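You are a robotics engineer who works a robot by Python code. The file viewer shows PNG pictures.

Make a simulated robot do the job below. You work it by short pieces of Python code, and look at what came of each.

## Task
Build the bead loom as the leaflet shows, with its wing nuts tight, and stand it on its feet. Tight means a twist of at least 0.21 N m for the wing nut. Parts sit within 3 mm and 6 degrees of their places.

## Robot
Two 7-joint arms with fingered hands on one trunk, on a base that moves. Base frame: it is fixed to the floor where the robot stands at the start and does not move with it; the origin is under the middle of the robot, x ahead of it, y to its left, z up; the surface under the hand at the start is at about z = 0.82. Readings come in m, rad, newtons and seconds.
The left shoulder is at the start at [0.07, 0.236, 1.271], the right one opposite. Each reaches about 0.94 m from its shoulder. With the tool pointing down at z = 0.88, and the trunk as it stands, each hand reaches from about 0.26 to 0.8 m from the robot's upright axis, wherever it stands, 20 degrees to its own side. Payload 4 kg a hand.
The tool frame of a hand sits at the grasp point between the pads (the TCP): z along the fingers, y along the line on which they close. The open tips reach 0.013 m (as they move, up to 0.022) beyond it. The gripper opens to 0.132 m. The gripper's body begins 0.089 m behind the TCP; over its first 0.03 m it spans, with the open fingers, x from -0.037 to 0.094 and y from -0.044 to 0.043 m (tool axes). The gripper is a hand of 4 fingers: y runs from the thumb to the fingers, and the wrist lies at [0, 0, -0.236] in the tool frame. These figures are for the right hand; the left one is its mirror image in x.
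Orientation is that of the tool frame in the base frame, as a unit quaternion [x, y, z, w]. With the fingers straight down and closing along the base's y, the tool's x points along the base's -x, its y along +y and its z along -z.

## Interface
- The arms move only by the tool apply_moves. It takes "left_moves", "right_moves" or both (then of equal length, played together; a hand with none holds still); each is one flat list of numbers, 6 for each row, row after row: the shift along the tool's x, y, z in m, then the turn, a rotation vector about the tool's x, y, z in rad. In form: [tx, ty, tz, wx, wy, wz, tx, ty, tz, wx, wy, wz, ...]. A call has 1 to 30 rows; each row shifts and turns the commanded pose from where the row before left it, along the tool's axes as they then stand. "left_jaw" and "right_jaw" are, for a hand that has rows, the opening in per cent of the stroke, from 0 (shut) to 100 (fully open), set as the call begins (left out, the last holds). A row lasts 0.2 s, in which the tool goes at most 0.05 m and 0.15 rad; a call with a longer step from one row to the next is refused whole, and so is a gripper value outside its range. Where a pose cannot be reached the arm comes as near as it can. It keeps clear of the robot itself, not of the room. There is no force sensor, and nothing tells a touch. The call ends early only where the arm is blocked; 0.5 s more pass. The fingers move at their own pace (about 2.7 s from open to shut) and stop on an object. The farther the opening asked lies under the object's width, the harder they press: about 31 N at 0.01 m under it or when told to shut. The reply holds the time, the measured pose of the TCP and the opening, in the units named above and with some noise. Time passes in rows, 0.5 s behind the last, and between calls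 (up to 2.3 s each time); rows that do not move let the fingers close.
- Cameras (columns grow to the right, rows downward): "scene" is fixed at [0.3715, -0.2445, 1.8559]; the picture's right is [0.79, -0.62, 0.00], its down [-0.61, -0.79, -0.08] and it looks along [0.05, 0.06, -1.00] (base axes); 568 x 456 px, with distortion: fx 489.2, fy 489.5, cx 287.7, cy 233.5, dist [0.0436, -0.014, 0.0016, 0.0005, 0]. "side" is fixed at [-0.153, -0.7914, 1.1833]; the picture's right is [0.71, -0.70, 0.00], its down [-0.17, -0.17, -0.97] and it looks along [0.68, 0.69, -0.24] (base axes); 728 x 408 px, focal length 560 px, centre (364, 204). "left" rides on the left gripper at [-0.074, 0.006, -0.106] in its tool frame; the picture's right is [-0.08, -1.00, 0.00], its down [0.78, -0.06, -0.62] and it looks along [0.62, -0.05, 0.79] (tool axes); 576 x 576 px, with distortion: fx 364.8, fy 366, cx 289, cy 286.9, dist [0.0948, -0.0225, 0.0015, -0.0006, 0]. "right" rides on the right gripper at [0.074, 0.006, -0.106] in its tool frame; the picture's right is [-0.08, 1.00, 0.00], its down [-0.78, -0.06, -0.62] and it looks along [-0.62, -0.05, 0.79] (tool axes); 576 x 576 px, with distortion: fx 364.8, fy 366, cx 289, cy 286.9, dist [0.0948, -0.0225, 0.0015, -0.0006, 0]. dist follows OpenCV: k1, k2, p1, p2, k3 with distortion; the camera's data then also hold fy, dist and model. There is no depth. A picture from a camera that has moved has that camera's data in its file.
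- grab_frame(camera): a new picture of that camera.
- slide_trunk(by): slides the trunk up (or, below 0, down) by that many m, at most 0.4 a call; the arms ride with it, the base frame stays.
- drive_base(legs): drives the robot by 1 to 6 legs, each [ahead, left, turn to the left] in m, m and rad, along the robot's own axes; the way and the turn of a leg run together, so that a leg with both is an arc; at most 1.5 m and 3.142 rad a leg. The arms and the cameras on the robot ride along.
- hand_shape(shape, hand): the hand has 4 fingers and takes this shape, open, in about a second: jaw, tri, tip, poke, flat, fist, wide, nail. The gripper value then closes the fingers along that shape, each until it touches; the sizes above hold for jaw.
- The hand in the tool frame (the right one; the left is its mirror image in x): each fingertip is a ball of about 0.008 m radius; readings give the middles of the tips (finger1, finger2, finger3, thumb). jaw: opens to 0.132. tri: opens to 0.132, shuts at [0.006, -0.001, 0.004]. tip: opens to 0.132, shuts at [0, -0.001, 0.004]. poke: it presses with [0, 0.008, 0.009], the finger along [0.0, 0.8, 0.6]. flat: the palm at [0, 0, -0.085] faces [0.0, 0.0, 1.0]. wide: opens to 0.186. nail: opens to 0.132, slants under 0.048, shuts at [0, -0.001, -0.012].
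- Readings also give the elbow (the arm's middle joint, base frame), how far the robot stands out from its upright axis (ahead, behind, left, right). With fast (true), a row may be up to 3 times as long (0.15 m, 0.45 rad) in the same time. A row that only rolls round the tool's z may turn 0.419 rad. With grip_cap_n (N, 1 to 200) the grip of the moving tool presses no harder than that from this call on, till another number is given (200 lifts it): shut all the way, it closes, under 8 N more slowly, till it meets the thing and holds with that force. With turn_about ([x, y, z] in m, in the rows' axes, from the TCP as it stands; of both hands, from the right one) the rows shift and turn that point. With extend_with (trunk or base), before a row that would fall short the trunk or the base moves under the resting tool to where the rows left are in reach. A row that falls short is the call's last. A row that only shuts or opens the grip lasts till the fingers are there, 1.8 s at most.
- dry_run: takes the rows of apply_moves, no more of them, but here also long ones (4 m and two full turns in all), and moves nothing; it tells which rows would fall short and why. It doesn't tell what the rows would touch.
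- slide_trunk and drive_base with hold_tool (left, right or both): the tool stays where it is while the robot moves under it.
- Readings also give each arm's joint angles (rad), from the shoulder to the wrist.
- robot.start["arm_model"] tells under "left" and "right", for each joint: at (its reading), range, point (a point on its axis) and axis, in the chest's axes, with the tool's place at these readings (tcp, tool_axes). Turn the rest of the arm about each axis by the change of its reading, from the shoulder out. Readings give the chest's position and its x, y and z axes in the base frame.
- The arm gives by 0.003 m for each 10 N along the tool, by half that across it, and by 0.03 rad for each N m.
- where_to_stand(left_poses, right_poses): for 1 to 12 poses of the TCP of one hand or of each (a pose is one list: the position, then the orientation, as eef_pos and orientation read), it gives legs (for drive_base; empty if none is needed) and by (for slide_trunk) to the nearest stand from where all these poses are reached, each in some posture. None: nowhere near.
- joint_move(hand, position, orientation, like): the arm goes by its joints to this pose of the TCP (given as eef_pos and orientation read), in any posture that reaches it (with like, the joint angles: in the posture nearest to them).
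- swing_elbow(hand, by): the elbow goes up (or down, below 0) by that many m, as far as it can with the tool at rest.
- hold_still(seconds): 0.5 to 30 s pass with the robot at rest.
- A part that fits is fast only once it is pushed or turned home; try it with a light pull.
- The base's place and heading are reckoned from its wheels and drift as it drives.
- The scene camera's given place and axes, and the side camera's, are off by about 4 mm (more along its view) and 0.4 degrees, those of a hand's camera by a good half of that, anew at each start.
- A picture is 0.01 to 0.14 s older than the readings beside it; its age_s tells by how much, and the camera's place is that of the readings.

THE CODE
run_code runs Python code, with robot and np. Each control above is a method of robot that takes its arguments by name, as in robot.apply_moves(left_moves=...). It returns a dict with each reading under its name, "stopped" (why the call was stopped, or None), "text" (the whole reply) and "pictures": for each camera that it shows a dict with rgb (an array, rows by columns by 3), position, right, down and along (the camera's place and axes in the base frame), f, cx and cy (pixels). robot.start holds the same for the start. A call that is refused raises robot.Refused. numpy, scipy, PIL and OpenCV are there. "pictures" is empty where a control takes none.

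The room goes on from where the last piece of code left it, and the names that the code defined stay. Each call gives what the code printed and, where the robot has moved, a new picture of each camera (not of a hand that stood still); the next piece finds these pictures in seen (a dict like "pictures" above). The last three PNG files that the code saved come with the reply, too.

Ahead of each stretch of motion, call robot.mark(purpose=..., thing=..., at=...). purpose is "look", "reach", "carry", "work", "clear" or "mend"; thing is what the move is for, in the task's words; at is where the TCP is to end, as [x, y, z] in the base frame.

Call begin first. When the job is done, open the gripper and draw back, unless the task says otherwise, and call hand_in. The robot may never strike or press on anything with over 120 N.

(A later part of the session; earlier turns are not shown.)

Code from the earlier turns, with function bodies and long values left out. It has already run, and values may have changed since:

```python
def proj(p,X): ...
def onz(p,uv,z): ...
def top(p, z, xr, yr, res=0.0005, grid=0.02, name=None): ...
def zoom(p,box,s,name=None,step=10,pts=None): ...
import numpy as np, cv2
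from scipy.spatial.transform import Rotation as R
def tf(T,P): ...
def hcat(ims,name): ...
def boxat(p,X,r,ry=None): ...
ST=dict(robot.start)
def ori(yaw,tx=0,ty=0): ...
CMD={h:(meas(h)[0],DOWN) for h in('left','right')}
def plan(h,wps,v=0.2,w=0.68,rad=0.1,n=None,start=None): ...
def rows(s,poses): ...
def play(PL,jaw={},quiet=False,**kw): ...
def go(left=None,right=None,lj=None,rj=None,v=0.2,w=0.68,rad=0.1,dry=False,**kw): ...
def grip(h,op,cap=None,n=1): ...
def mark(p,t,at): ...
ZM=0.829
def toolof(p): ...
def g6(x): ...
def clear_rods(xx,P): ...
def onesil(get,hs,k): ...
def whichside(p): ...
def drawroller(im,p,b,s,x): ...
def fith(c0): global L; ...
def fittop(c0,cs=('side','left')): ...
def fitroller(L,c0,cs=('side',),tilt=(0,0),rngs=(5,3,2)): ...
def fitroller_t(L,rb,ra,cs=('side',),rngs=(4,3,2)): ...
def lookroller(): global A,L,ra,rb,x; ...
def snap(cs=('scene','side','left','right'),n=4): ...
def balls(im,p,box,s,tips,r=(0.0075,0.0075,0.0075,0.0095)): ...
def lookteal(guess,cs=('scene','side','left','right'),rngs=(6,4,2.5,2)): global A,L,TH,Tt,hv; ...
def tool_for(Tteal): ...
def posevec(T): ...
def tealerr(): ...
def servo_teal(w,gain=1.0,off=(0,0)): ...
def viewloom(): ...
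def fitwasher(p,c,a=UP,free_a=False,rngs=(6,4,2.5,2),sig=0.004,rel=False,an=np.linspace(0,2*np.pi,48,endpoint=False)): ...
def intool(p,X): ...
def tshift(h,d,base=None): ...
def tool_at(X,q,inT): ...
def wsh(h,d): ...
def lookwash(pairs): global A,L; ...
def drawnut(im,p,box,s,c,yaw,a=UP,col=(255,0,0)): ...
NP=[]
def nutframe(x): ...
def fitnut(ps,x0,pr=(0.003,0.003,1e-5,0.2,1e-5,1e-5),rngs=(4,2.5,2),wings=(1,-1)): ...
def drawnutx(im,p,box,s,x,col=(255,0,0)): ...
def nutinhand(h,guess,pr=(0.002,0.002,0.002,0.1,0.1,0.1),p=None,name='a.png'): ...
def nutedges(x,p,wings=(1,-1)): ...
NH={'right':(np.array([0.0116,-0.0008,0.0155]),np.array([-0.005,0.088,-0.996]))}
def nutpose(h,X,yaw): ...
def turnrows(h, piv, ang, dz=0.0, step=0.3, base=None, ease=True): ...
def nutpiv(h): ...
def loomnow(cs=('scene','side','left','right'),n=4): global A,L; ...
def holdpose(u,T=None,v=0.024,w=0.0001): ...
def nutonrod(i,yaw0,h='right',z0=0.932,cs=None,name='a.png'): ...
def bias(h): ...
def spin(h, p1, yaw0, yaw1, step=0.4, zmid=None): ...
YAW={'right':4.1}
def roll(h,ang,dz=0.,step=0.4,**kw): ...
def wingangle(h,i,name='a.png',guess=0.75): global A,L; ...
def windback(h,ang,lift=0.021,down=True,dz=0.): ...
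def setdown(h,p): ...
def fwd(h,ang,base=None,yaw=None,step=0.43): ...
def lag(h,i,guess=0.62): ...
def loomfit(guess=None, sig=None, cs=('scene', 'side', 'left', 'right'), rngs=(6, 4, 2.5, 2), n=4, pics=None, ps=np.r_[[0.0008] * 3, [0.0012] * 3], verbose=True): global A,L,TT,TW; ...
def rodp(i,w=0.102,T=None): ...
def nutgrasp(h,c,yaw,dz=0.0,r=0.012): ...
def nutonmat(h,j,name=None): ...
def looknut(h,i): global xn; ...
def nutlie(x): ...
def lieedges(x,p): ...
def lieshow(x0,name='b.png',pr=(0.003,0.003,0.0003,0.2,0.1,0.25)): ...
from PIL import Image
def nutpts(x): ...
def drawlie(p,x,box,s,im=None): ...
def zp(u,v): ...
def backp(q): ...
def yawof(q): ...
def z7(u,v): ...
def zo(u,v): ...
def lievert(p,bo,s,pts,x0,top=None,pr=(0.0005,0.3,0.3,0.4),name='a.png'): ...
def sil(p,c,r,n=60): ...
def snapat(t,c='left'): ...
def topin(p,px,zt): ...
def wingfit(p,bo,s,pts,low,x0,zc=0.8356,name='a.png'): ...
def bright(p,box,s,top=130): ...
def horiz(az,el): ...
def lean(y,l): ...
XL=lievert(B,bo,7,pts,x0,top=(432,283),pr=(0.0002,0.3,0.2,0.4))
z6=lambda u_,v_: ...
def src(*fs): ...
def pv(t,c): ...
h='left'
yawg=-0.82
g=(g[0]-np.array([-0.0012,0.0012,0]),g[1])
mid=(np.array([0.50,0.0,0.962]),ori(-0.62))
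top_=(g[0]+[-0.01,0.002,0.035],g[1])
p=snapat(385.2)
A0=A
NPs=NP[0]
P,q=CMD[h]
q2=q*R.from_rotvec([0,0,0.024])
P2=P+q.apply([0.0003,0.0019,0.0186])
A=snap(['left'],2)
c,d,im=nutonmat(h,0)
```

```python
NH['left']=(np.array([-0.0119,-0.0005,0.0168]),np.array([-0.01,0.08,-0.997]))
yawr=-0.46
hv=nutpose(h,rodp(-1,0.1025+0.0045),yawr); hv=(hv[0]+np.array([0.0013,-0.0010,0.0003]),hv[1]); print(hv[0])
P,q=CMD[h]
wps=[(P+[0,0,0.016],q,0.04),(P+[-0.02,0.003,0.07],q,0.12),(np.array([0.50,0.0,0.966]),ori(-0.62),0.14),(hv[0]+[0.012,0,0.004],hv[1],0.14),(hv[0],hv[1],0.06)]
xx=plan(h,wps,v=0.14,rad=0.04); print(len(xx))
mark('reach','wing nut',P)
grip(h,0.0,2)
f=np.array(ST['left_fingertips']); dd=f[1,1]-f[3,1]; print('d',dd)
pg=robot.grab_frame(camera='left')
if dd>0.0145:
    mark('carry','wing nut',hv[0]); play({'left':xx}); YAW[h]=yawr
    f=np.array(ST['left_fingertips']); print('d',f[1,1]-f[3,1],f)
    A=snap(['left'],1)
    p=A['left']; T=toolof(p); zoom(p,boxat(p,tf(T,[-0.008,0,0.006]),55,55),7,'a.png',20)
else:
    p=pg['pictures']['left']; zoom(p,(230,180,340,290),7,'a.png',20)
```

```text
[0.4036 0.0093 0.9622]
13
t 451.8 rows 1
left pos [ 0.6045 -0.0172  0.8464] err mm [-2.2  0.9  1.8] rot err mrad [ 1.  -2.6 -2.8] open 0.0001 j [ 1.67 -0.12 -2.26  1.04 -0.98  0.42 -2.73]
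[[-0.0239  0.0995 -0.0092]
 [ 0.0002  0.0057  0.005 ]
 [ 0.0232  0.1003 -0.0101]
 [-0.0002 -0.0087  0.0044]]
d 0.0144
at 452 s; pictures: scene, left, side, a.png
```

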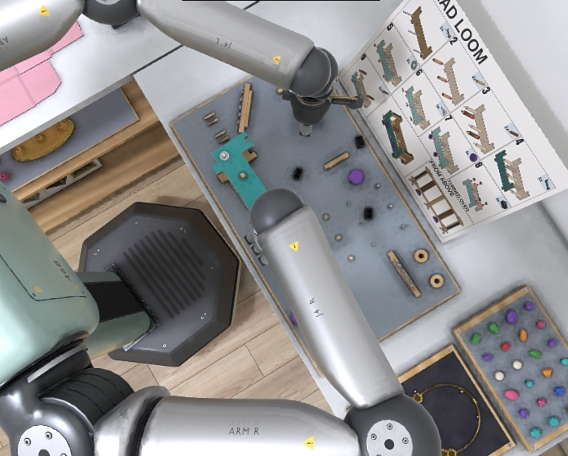

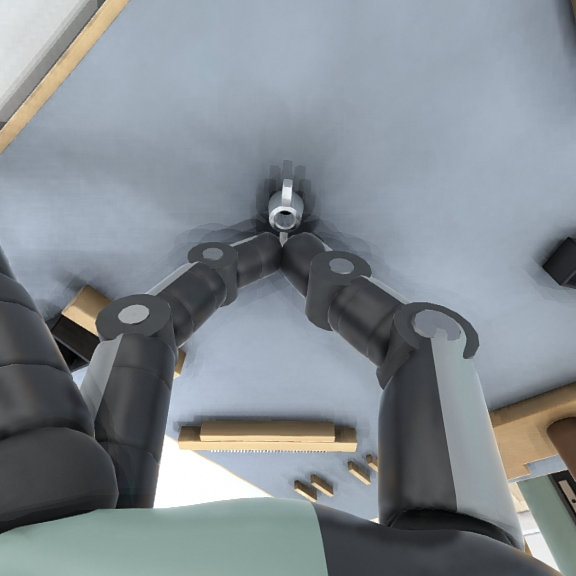

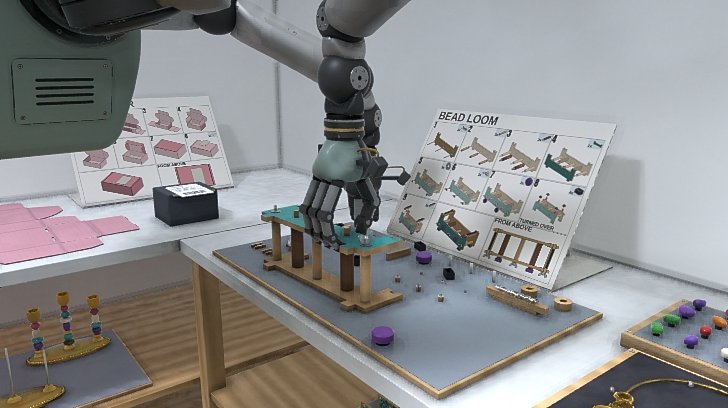

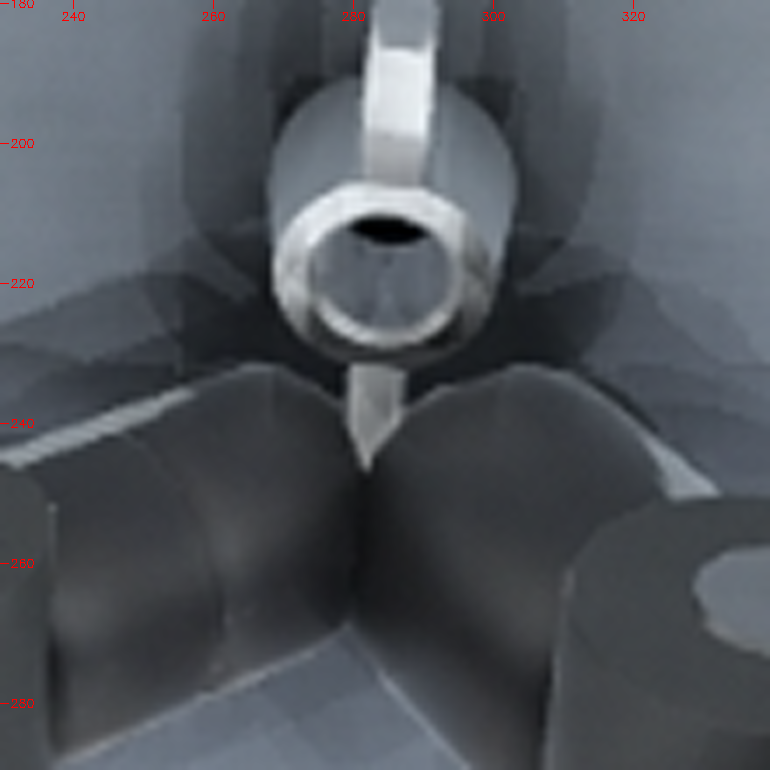

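```python
A=snap(['left'],1); f=np.array(ST['left_fingertips']); print(ST['t'],f)
ims=[]
def infit(p,c,g):
    T=toolof(p); sg=1 if c=='right' else -1
    xw=np.arctan2(T[1,0],T[0,0]); x=fitnut([p],np.r_[tf(T,g),xw,0,0],(0.002,0.002,0.001,0.05,0.1,0.1),rngs=(5,3,2),wings=(sg,)); cc,d,n,a=nutframe(x)
    N=np.eye(4); N[:3,:3]=np.c_[d,n,a]; N[:3,3]=cc; NT=np.linalg.inv(T)@N
    b=tf(np.linalg.inv(NT),np.array([0,0,0.0045]))
    print(c,'in tool',NT[:3,3].round(4),'axis',NT[:3,2].round(3),'ball in nut',(b*1000).round(1))
    box=boxat(p,tf(T,[sg*0.008,0,0.006]),45,55); return drawnutx(zoom(p,box,4,None,20),p,box,4,x)
for t,c in ((229.8,'right'),(231.3,'right'),(236.6,'right'),(340.9,'right'),(344.6,'right'),(340.9,'left'),(344.6,'left')):
    print(t,end=' '); ims.append(infit(snapat(t,c),c,[0.012 if c=='right' else -0.012,0,0.0165]))
ims.append(infit(A['left'],'left',[-0.014,0,0.017]))
hcat(ims[:4],'a.png'); hcat(ims[4:],'b.png')
```

```text
451.8 [[-0.0239  0.0995 -0.0092]
 [ 0.0002  0.0057  0.005 ]
 [ 0.0232  0.1003 -0.0101]
 [-0.0002 -0.0087  0.0044]]
229.8   fit: [('right', 60, 0.13)]
right in tool [ 0.0114 -0.0007  0.0156] axis [ 0.035  0.086 -0.996] ball in nut [-11.8   0.5  10.7]
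231.3   fit: [('right', 48, 0.13)]
right in tool [ 0.0112 -0.0008  0.0164] axis [ 0.018  0.092 -0.996] ball in nut [-11.4   0.5  11.7]
236.6   fit: [('right', 60, 0.28)]
right in tool [ 0.0114 -0.0008  0.0162] axis [ 0.016  0.09  -0.996] ball in nut [-11.5   0.5  11.5]
340.9   fit: [('right', 53, 0.14)]
right in tool [ 0.011  -0.0009  0.016 ] axis [ 0.031  0.107 -0.994] ball in nut [-11.3   0.1  11.2]
344.6   fit: [('right', 58, 0.3)]
right in tool [ 0.0111 -0.0008  0.016 ] axis [ 0.033  0.104 -0.994] ball in nut [-11.4   0.2  11.1]
340.9   fit: [('left', 48, 0.43)]
left in tool [-0.0125 -0.0007  0.0164] axis [ 0.057  0.101 -0.993] ball in nut [11.8  0.6 12.6]
344.6   fit: [('left', 50, 0.48)]
left in tool [-0.0124 -0.0007  0.0165] axis [ 0.059  0.102 -0.993] ball in nut [11.7  0.7 12.7]
  fit: [('left', 55, 0.1)]
left in tool [-0.015  -0.0006  0.0173] axis [ 0.048  0.036 -0.998] ball in nut [14.3 -0.1 13.5]
at 452 s; pictures: a.png, b.png
```

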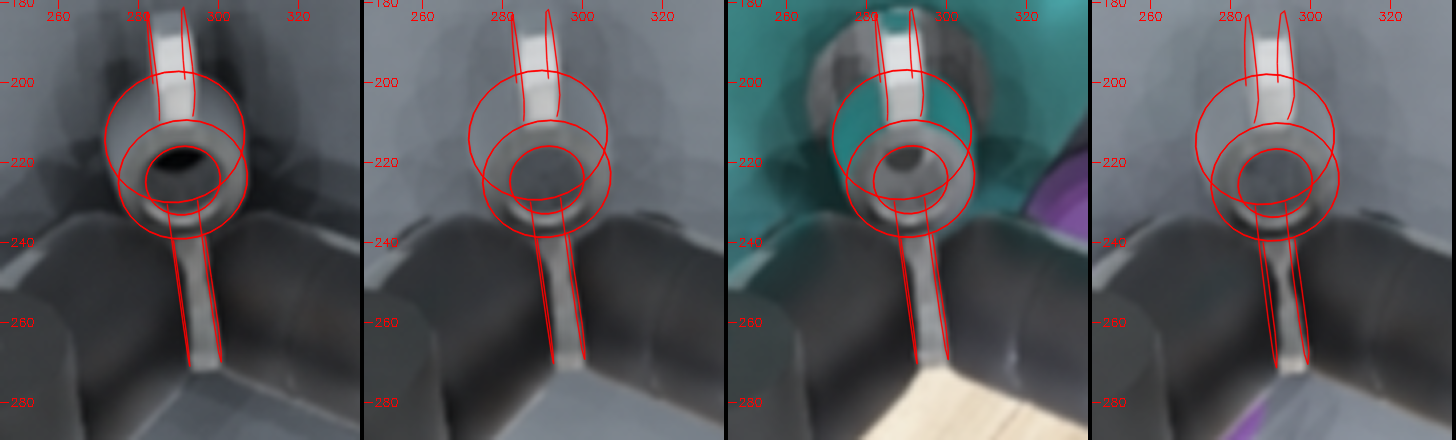

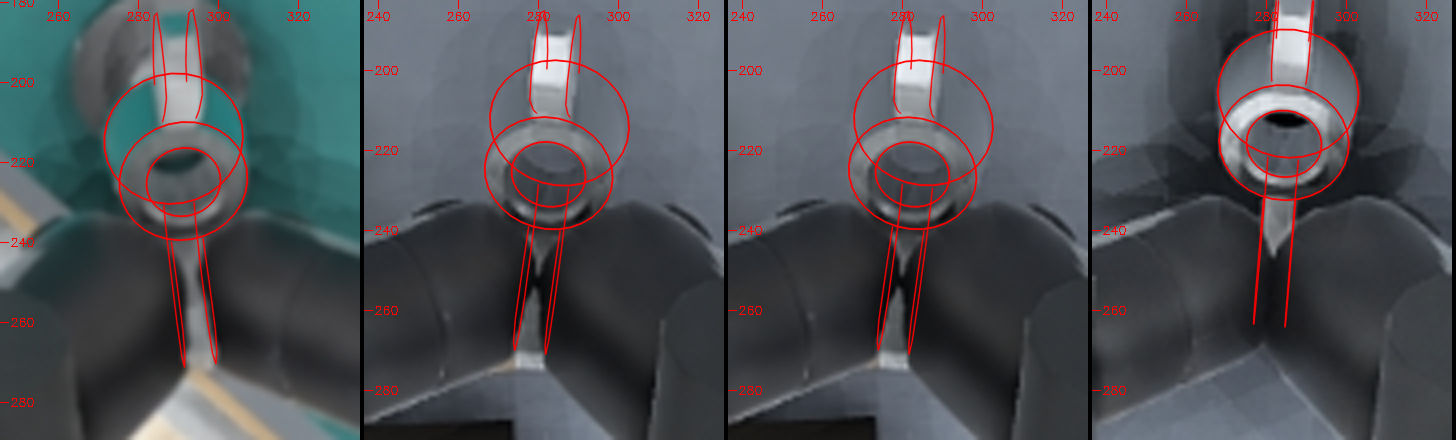

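```python
import linecache,re
ks=[k for k in linecache.cache if str(k).startswith('code')]; ks.sort(key=lambda s:int(re.sub(r'\D','',s) or 0)); print(ks[0],ks[-1],len(ks))
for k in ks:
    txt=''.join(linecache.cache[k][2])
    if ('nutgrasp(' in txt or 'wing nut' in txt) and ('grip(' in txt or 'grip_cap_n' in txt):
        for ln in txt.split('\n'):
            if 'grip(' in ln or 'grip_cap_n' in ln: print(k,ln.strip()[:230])
```

```text
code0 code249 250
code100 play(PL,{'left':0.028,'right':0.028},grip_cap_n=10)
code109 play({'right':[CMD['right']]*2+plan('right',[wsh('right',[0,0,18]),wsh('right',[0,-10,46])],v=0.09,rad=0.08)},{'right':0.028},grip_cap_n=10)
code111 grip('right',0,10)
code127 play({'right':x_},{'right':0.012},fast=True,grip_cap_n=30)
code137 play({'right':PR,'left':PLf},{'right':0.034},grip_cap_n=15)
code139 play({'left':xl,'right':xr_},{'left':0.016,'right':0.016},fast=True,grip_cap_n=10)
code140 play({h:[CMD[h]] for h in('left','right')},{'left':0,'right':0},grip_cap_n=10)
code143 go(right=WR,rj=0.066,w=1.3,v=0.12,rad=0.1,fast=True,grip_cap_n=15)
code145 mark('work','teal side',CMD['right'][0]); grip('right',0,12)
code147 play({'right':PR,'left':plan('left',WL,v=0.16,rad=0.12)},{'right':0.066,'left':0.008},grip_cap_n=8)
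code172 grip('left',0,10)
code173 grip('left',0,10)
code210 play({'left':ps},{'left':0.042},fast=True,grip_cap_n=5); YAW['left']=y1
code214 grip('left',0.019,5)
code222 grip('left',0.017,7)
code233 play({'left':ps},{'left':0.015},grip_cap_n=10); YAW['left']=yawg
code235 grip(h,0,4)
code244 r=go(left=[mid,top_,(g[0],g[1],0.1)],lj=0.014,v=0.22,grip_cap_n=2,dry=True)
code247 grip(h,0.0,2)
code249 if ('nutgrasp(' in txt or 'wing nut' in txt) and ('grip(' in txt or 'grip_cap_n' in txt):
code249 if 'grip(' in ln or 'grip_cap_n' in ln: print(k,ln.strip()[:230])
at 452 s; pictures: none, as the robot has not moved
```

```python
mark('clear','teal side',CMD['right'][0])
grip('right',0.062)
A=snap(['left'],2); print(np.array(ST['left_fingertips']))
Image.fromarray(np.hstack([infit(A['left'],'left',[-0.015,0,0.017]),zoom(A['left'],boxat(A['left'],tf(toolof(A['left']),[-0.008,0,0.006]),45,55),4,None,20)])).save('a.png')
```

```text
t 452.8 rows 1
right pos [ 0.4068 -0.1822  0.9269] err mm [-0.6 -0.  -0.2] rot err mrad [3.  0.4 2.5] open 0.0612 j [ 1.87  0.71 -2.05  2.23 -1.21  0.02 -0.02]
[[ 0.0234  0.0397  0.0053]
 [ 0.      0.0382  0.0061]
 [-0.0229  0.0376  0.0051]
 [ 0.0006 -0.04    0.0033]]
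[[-0.023   0.0951 -0.0055]
 [ 0.0003  0.0022  0.0052]
 [ 0.0234  0.0988 -0.009 ]
 [ 0.0003 -0.0068  0.0025]]
  fit: [('left', 44, 0.5)]
left in tool [-0.0165 -0.0001  0.0171] axis [ 0.259  0.002 -0.966] ball in nut [12.6 -0.9 16.4]
at 453 s; pictures: scene, right, side, a.png
```

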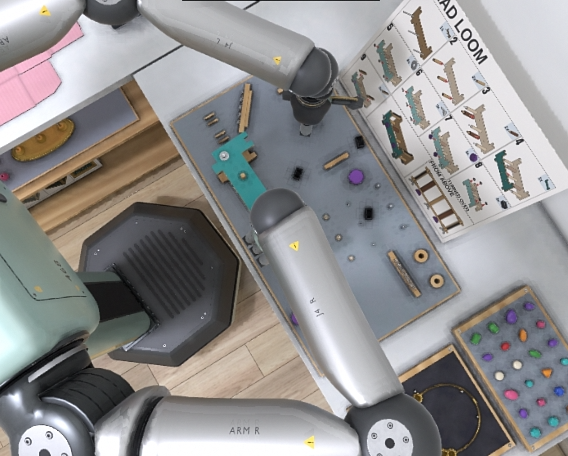

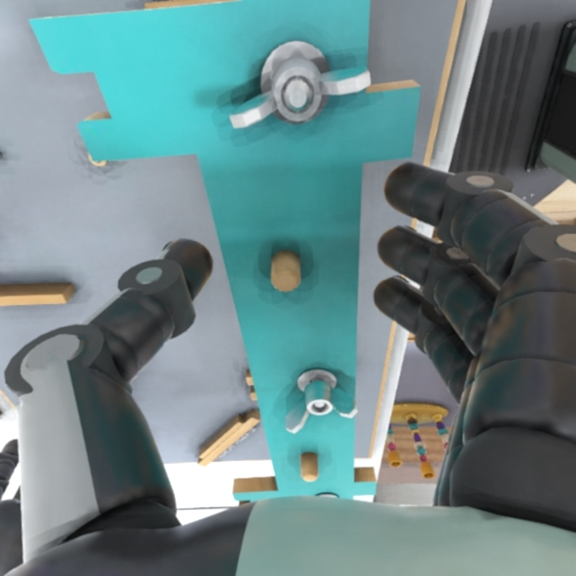

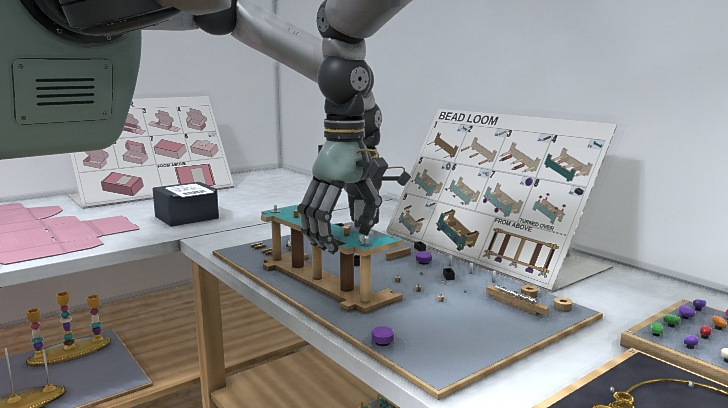

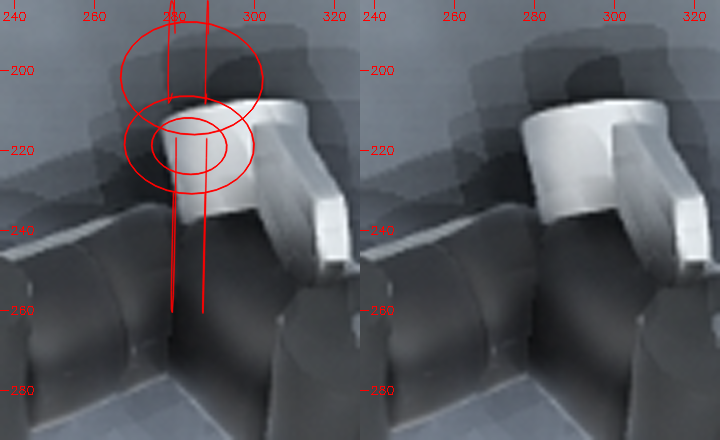

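```python
A=snap(['left','scene'],3); p=A['left']
zoom(p,(230,170,370,310),7,'a.png',20)
zoom(A['scene'],(290,100,335,145),14,'b.png',10)
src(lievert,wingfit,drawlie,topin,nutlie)
print(ST['t'])
```

```text
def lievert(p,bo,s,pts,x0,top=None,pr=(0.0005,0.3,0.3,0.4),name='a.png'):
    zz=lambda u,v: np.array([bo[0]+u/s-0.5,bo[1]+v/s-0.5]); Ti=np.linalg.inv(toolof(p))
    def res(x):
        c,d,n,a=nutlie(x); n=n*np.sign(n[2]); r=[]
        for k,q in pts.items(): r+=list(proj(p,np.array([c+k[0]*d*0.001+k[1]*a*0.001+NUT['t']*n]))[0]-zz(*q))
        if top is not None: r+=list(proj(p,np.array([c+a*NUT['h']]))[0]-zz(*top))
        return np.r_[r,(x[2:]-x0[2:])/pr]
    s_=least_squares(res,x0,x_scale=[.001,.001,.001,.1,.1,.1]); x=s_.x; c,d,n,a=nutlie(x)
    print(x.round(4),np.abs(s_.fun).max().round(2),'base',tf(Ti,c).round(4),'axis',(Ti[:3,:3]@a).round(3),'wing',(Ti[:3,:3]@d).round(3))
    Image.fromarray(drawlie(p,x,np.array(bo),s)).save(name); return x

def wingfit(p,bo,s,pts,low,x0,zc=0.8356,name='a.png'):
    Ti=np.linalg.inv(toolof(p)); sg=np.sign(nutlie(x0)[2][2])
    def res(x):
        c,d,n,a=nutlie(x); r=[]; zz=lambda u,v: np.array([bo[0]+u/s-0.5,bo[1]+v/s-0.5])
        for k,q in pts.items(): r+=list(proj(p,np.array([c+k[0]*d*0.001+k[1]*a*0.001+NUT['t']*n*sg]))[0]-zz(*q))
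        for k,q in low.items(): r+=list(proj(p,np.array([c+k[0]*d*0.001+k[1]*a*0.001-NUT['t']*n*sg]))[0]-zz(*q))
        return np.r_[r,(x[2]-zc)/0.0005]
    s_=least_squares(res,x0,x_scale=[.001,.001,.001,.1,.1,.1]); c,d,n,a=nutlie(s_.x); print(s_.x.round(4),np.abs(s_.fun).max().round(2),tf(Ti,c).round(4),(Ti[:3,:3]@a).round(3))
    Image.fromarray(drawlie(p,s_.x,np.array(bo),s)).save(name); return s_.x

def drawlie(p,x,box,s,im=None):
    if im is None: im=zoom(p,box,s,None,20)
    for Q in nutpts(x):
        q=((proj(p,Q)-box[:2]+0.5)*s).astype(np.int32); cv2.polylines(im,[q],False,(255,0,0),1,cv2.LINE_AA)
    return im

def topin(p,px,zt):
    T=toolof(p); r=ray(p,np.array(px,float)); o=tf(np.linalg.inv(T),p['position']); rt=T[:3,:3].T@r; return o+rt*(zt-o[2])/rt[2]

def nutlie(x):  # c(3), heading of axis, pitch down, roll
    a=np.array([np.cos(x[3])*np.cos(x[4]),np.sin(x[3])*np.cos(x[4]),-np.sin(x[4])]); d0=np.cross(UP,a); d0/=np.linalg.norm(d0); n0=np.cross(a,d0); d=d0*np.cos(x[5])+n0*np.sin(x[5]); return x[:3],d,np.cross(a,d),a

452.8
at 453 s; pictures: a.png, b.png
```

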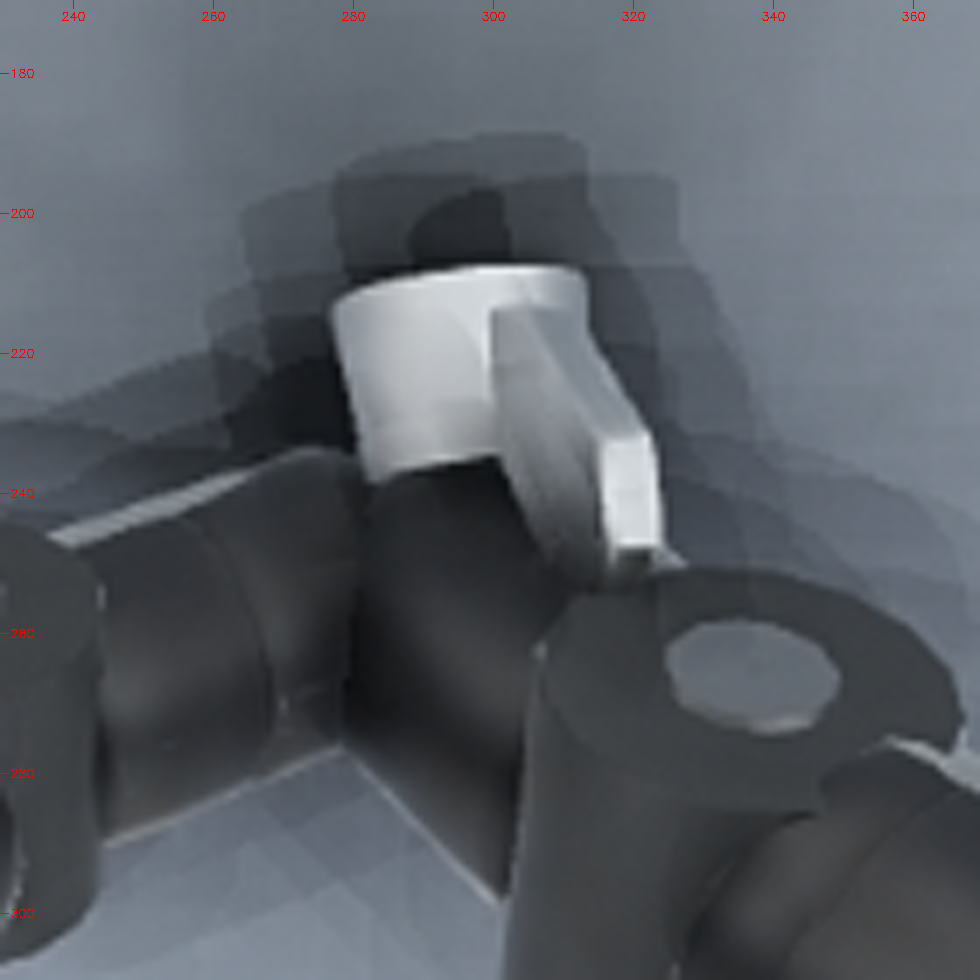

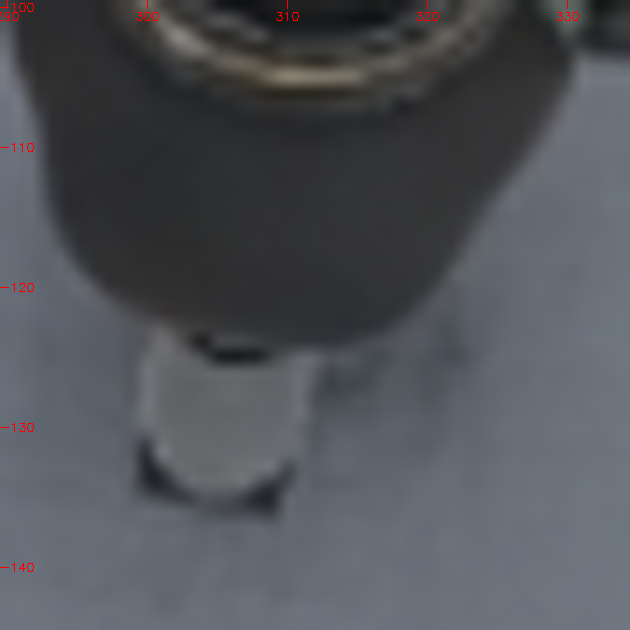

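```python
mark('mend','wing nut',CMD['left'][0])
grip('left',0.015,10)
A=snap(['left'],3); p=A['left']
zoom(p,(220,150,380,310),6,'a.png',20)
```

```text
t 454.0 rows 1
left pos [ 0.6054 -0.017   0.8456] err mm [-1.3  1.1  1. ] rot err mrad [ 5.5 -2.5 -5.4] open 0.0137 j [ 1.67 -0.12 -2.26  1.04 -0.98  0.41 -2.73]
[[-0.0228  0.1023 -0.0121]
 [ 0.0001  0.0155  0.006 ]
 [ 0.0229  0.1018 -0.0125]
 [ 0.0003 -0.0179  0.0038]]
at 454 s; pictures: scene, left, side, a.png
```

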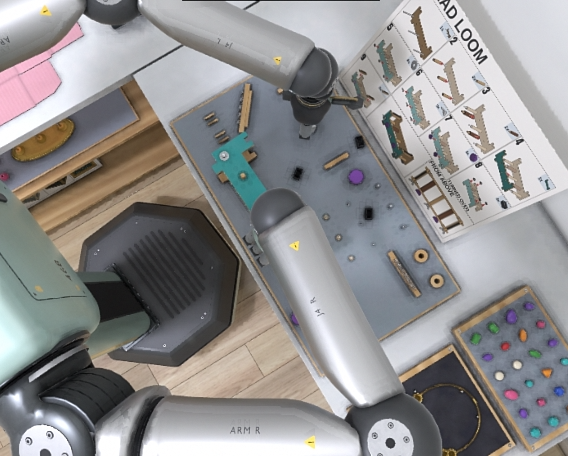

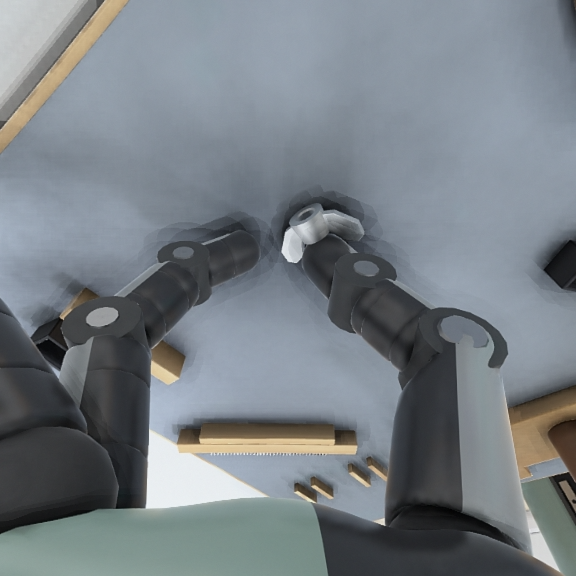

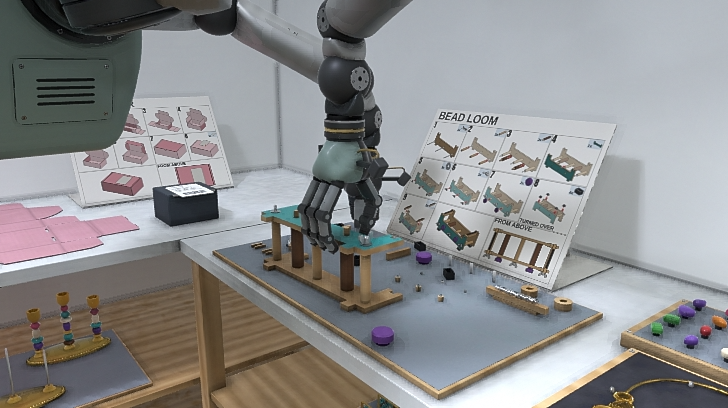

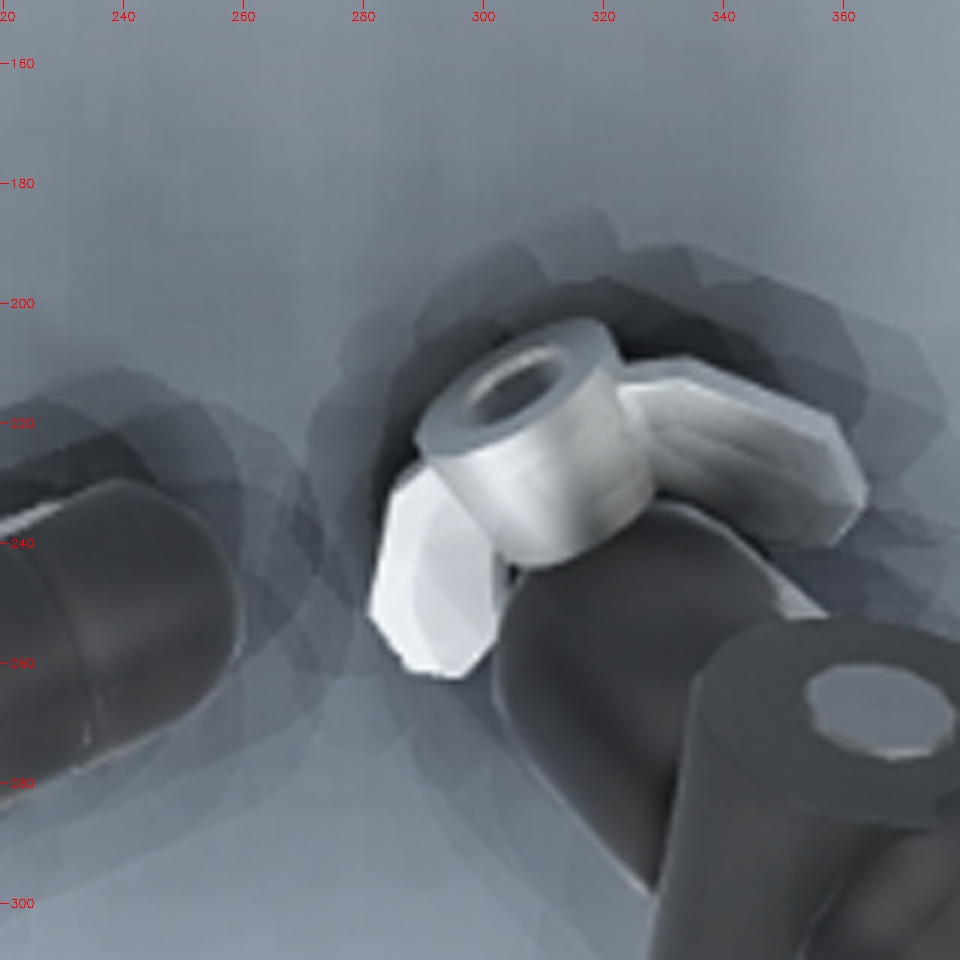

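```python
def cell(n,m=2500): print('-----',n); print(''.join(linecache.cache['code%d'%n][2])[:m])
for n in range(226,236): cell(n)
```

```text
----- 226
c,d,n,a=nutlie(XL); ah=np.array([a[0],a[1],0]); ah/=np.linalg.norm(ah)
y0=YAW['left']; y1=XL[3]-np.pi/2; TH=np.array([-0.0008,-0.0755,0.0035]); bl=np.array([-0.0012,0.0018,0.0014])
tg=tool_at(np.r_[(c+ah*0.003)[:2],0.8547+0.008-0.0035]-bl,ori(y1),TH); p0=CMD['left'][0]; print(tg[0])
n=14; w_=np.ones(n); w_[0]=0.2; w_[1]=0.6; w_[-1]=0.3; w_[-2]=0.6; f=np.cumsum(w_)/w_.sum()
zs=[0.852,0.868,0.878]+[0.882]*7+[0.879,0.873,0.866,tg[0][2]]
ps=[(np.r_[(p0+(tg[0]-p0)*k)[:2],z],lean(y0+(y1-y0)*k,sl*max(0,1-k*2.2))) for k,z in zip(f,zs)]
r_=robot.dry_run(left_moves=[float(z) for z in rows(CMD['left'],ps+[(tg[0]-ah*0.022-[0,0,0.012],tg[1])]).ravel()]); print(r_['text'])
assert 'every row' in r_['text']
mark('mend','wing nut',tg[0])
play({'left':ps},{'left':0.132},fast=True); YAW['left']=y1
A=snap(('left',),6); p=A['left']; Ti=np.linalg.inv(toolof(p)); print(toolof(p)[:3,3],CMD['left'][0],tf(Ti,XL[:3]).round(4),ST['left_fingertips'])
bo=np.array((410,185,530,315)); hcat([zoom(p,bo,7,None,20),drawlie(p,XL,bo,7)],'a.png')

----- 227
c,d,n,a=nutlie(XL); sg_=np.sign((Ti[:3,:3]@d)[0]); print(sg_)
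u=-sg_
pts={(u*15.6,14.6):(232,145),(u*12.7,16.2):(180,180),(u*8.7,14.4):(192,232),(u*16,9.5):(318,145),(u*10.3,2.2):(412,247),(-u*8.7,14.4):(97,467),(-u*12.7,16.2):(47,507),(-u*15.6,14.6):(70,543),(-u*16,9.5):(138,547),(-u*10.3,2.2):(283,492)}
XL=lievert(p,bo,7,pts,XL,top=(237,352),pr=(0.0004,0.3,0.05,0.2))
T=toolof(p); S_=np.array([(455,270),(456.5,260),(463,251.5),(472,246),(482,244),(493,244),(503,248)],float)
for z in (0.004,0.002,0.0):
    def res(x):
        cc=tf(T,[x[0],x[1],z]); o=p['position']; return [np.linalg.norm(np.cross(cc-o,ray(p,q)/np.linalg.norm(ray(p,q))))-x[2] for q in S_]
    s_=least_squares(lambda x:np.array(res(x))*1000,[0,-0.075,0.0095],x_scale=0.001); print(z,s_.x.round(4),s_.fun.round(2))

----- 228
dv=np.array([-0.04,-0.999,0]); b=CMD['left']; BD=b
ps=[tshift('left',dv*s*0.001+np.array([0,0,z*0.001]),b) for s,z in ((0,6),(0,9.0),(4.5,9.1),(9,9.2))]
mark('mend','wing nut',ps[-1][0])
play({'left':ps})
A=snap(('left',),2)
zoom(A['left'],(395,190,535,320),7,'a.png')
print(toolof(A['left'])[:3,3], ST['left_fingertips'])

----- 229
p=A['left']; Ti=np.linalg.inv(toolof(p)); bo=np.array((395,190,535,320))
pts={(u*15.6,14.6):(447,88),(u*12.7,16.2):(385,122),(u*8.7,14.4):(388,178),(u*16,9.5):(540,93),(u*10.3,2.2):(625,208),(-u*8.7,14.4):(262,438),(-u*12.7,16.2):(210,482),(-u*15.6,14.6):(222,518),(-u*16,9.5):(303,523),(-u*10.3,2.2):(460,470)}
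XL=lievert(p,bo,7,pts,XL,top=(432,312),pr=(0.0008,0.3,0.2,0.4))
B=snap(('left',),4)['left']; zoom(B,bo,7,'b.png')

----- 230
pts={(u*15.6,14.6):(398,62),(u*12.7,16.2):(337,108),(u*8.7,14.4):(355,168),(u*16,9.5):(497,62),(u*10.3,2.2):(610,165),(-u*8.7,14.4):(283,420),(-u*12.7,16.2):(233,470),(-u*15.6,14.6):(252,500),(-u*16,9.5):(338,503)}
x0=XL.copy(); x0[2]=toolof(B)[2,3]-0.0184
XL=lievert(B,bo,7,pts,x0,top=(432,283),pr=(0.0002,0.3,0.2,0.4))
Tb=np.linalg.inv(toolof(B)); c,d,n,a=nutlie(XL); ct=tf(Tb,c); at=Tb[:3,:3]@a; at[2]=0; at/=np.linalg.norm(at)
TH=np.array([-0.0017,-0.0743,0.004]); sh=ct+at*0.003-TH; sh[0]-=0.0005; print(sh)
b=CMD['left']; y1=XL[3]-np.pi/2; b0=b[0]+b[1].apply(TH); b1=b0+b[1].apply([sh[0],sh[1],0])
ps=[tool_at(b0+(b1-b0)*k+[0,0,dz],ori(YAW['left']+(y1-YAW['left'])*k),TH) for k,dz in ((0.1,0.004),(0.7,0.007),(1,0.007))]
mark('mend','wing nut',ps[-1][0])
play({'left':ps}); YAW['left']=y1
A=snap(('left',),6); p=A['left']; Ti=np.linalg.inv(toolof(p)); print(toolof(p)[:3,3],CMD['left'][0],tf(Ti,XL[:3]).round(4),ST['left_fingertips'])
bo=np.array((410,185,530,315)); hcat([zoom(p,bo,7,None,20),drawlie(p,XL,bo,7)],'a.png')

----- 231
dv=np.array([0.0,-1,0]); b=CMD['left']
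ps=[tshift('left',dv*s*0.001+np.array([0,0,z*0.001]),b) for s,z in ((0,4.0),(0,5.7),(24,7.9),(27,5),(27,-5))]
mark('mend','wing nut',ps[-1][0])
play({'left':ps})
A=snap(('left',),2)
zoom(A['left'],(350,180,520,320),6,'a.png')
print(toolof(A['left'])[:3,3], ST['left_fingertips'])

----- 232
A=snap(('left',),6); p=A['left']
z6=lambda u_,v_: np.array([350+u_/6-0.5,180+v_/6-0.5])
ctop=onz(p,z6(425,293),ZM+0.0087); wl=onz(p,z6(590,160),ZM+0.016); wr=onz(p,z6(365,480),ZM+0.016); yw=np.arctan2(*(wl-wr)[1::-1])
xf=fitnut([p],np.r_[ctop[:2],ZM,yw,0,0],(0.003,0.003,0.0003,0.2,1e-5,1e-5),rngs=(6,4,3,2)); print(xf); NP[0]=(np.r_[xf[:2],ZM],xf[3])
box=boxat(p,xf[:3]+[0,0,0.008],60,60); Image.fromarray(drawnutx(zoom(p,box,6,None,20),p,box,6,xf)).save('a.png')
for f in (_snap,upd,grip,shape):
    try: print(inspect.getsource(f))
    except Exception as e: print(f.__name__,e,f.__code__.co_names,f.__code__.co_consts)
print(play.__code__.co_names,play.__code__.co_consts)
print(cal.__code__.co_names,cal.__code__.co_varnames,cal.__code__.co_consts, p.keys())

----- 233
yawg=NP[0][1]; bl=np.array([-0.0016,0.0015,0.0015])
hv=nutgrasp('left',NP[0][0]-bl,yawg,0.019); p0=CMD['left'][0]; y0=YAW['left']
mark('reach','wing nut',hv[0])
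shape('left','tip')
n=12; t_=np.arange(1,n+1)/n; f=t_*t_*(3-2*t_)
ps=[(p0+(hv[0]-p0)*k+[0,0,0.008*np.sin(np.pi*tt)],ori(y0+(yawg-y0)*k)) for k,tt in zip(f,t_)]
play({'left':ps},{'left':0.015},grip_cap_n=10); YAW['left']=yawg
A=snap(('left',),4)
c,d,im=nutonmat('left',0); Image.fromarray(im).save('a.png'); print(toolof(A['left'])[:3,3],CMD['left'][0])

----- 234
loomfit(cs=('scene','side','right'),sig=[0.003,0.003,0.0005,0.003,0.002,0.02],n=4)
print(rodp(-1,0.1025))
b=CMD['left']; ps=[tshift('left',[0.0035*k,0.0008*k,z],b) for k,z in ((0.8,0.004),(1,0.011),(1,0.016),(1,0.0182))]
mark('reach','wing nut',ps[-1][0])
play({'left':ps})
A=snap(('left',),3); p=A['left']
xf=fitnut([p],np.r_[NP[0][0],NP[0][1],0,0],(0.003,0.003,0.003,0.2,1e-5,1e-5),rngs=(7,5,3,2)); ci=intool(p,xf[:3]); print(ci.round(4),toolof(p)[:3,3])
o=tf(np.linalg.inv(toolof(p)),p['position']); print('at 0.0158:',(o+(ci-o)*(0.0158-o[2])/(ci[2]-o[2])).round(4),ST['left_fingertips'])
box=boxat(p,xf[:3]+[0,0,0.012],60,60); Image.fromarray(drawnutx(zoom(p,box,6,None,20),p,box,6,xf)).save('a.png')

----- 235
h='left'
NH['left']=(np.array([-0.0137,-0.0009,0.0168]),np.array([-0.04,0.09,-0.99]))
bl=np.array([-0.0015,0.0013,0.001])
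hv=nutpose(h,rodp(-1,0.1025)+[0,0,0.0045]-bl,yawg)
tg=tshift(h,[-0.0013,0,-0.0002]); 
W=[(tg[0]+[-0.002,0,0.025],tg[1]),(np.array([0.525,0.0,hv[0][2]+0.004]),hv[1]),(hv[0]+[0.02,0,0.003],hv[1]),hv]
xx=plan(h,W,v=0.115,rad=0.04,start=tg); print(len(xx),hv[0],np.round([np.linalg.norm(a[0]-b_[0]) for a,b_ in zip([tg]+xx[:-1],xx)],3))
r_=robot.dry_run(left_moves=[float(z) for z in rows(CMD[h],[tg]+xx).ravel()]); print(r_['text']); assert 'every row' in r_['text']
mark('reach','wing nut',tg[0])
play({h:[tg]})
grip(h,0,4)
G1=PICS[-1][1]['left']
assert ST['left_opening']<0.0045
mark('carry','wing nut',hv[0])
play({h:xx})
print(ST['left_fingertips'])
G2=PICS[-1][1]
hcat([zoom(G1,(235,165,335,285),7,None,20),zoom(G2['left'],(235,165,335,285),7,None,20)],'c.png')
at 454 s; pictures: none, as the robot has not moved
```

```python
print('old XL',XL.round(4))
A=snap(['left'],6); p=A['left']; bo=np.array((220,150,380,310)); T=toolof(p); Ti=np.linalg.inv(T)
z6=lambda u_,v_: np.array([220+u_/6-0.5,150+v_/6-0.5])
cb=onz(p,z6(518,390),ZM+0.0068); w1=onz(p,z6(830,545),ZM+0.005); w2=onz(p,z6(455,678),ZM+0.005); ah=(w1+w2)/2-cb; hd=np.arctan2(ah[1],ah[0]); print(cb,hd)
x0=np.r_[cb[:2],T[2,3]-0.0101,hd,0.15,0.0]
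c,d,n,a=nutlie(x0); u=1 if proj(p,np.array([c+d*0.01]))[0][0]>proj(p,np.array([c]))[0][0] else -1
pts={(u*10.3,2.2):(682,377),(u*16,9.5):(825,425),(u*15.6,14.6):(862,497),(u*12.7,16.2):(830,545),(-u*10.3,2.2):(392,495),(-u*16,9.5):(370,610),(-u*15.6,14.6):(403,668),(-u*12.7,16.2):(455,678),(-u*8.7,14.4):(495,640)}
XL2=lievert(p,bo,6,pts,x0,pr=(0.001,0.3,0.3,0.4)); print(T[:3,3])
c,d,n,a=nutlie(XL2); print('tips z',[(c+s*0.0156*d+0.0146*a)[2].round(4) for s in(1,-1)])
```

```text
old XL [ 0.6132 -0.0178  0.8347  1.4005  0.2059 -0.1817]
[ 0.6103 -0.0351  0.8358] 2.8308802601659684
[ 0.6097 -0.0343  0.8342  2.895  -0.0135  0.1698] 1.83 base [-0.0156 -0.0075  0.0105] axis [ 0.823 -0.568 -0.014] wing [-0.561 -0.809 -0.173]
[ 0.6051 -0.0177  0.8448]
tips z [np.float64(0.8371), np.float64(0.8318)]
at 454 s; pictures: a.png
```

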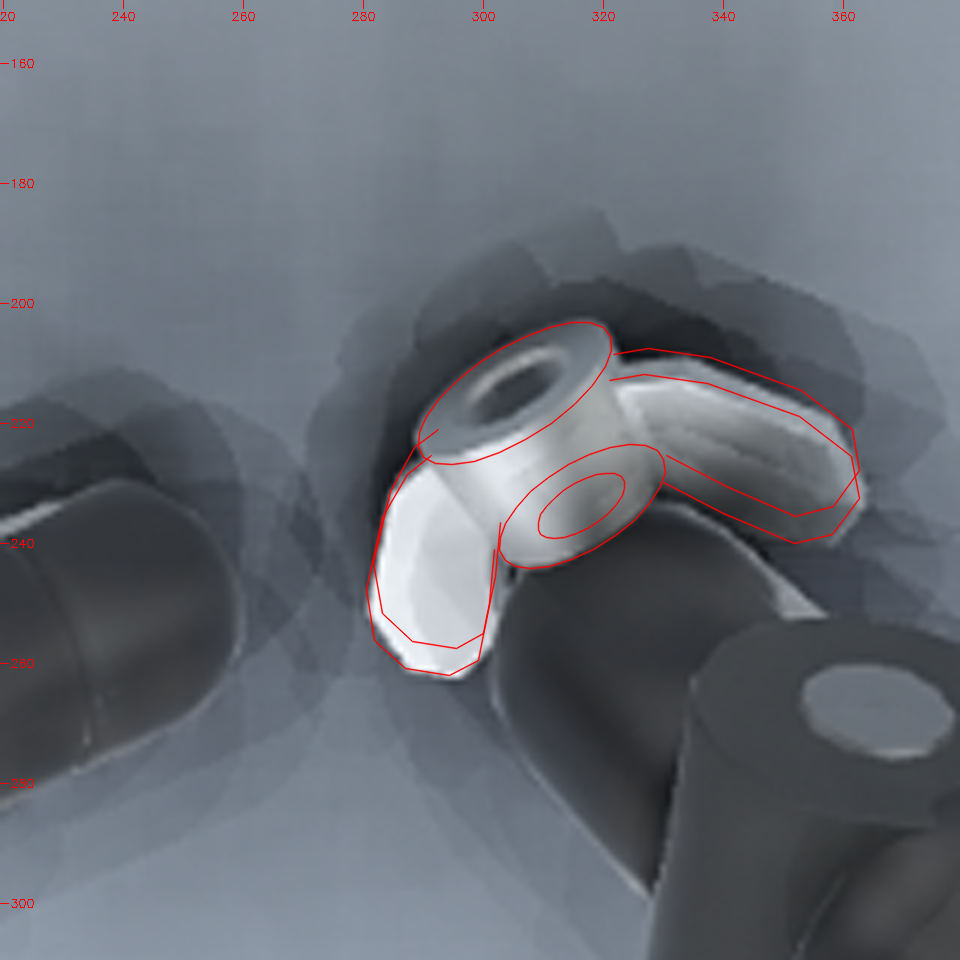

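```python
XL=XL2.copy(); c,d,n,a=nutlie(XL); ah=np.array([a[0],a[1],0]); ah/=np.linalg.norm(ah)
for t in (433.6,435.5,437.0): print(t,toolof(snapat(t))[:3,3].round(4))
TH=np.array([-0.0017,-0.0745,0.004]); bl=np.array([-0.0015,0.0015,0.0012])
y0=YAW['left']; y1=-0.36; q1=ori(y1)*R.from_rotvec([-0.02,0,0]); print('finger-thumb dz',q1.apply([0,0.149,0]))
tg=tool_at(np.r_[(c+ah*0.003)[:2],0.8591-0.004]-np.r_[bl[:2],0],q1,TH); p0=CMD['left'][0]; print(tg[0])
up=[(p0+[0,0,0.008],CMD['left'][1]),(p0+[0,0,0.024],CMD['left'][1])]
n_=12; t_=np.arange(1,n_+1)/n_; f=t_*t_*(3-2*t_)
zs=[0.873]*9+[0.870,0.864,tg[0][2]]
ps=[(np.r_[(p0+(tg[0]-p0)*k)[:2],z],ori(y0+(y1-y0)*k)*R.from_rotvec([-0.02*k,0,0])) for k,z in zip(f,zs)]
r_=robot.dry_run(left_moves=[float(z) for z in rows(CMD['left'],up+ps+[(tg[0]-ah*0.027-[0,0,0.009],tg[1])]).ravel()]); print(r_['text'])
for yy,xx_ in ((0.074,0),(0.102,0.023),(0.102,-0.023)): print((tg[0]+q1.apply([xx_,yy,0])).round(3))
top(A['scene'] if 'scene' in A else snap(['scene'],2)['scene']) if False else None
S=snap(['scene'],3)['scene']; print('foot',onz(S,(290,72),ZM+0.012))
```

```text
433.6 [0.6261 0.0576 0.8531]
435.5 [0.6245 0.0589 0.8601]
437.0 [0.6199 0.0317 0.8655]
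finger-thumb dz [0.0525 0.1394 0.003 ]
[0.6329 0.0352 0.8606]
every row is in reach
left fingertips at the last pose, as now bent (base frame): [[0.716, 0.117, 0.866], [0.664, 0.044, 0.847], [0.673, 0.134, 0.866], [0.652, 0.013, 0.848]]
[0.659 0.104 0.862]
[0.647 0.139 0.863]
[0.69  0.123 0.863]
foot [0.6369 0.0845 0.841 ]
at 454 s; pictures: scene, side
```

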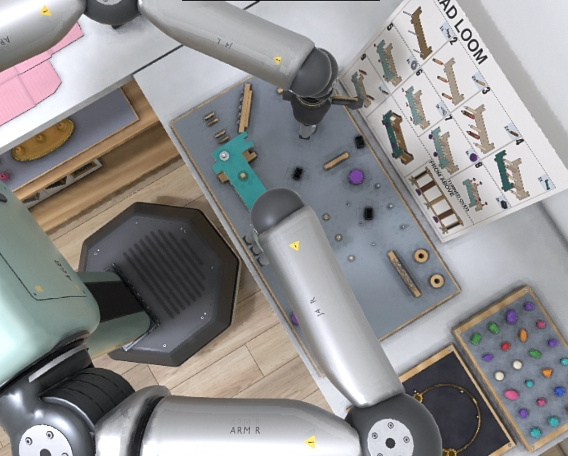

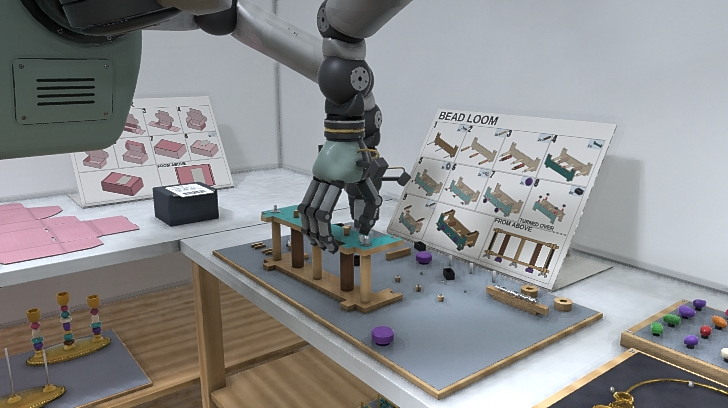

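```python
mark('mend','wing nut',tg[0])
play({'left':up},quiet=True)
play({'left':ps},{'left':0.132}); YAW['left']=y1
A=snap(('left',),6); p=A['left']; Ti=np.linalg.inv(toolof(p)); print(toolof(p)[:3,3],CMD['left'][0],tf(Ti,XL[:3]).round(4),ST['left_fingertips'])
bo=np.array((410,175,540,305)); hcat([zoom(p,bo,7,None,20),drawlie(p,XL,bo,7)],'a.png')
```

```text
t 457.6 rows 12
left pos [0.6315 0.0364 0.8609] err mm [-1.4  1.2  0.3] rot err mrad [1.3 5.4 0.2] open 0.1313 j [ 1.66 -0.03 -2.19  1.   -1.09  0.39 -2.41]
[0.6312 0.0348 0.8615] [0.6329 0.0352 0.8606] [-0.0046 -0.0727  0.0258] [[-0.0228, 0.1023, -0.0121], [-0.0002, 0.0743, 0.005], [0.0239, 0.1023, -0.0116], [0.0008, -0.0757, 0.0033]]
at 458 s; pictures: scene, left, side, a.png
```

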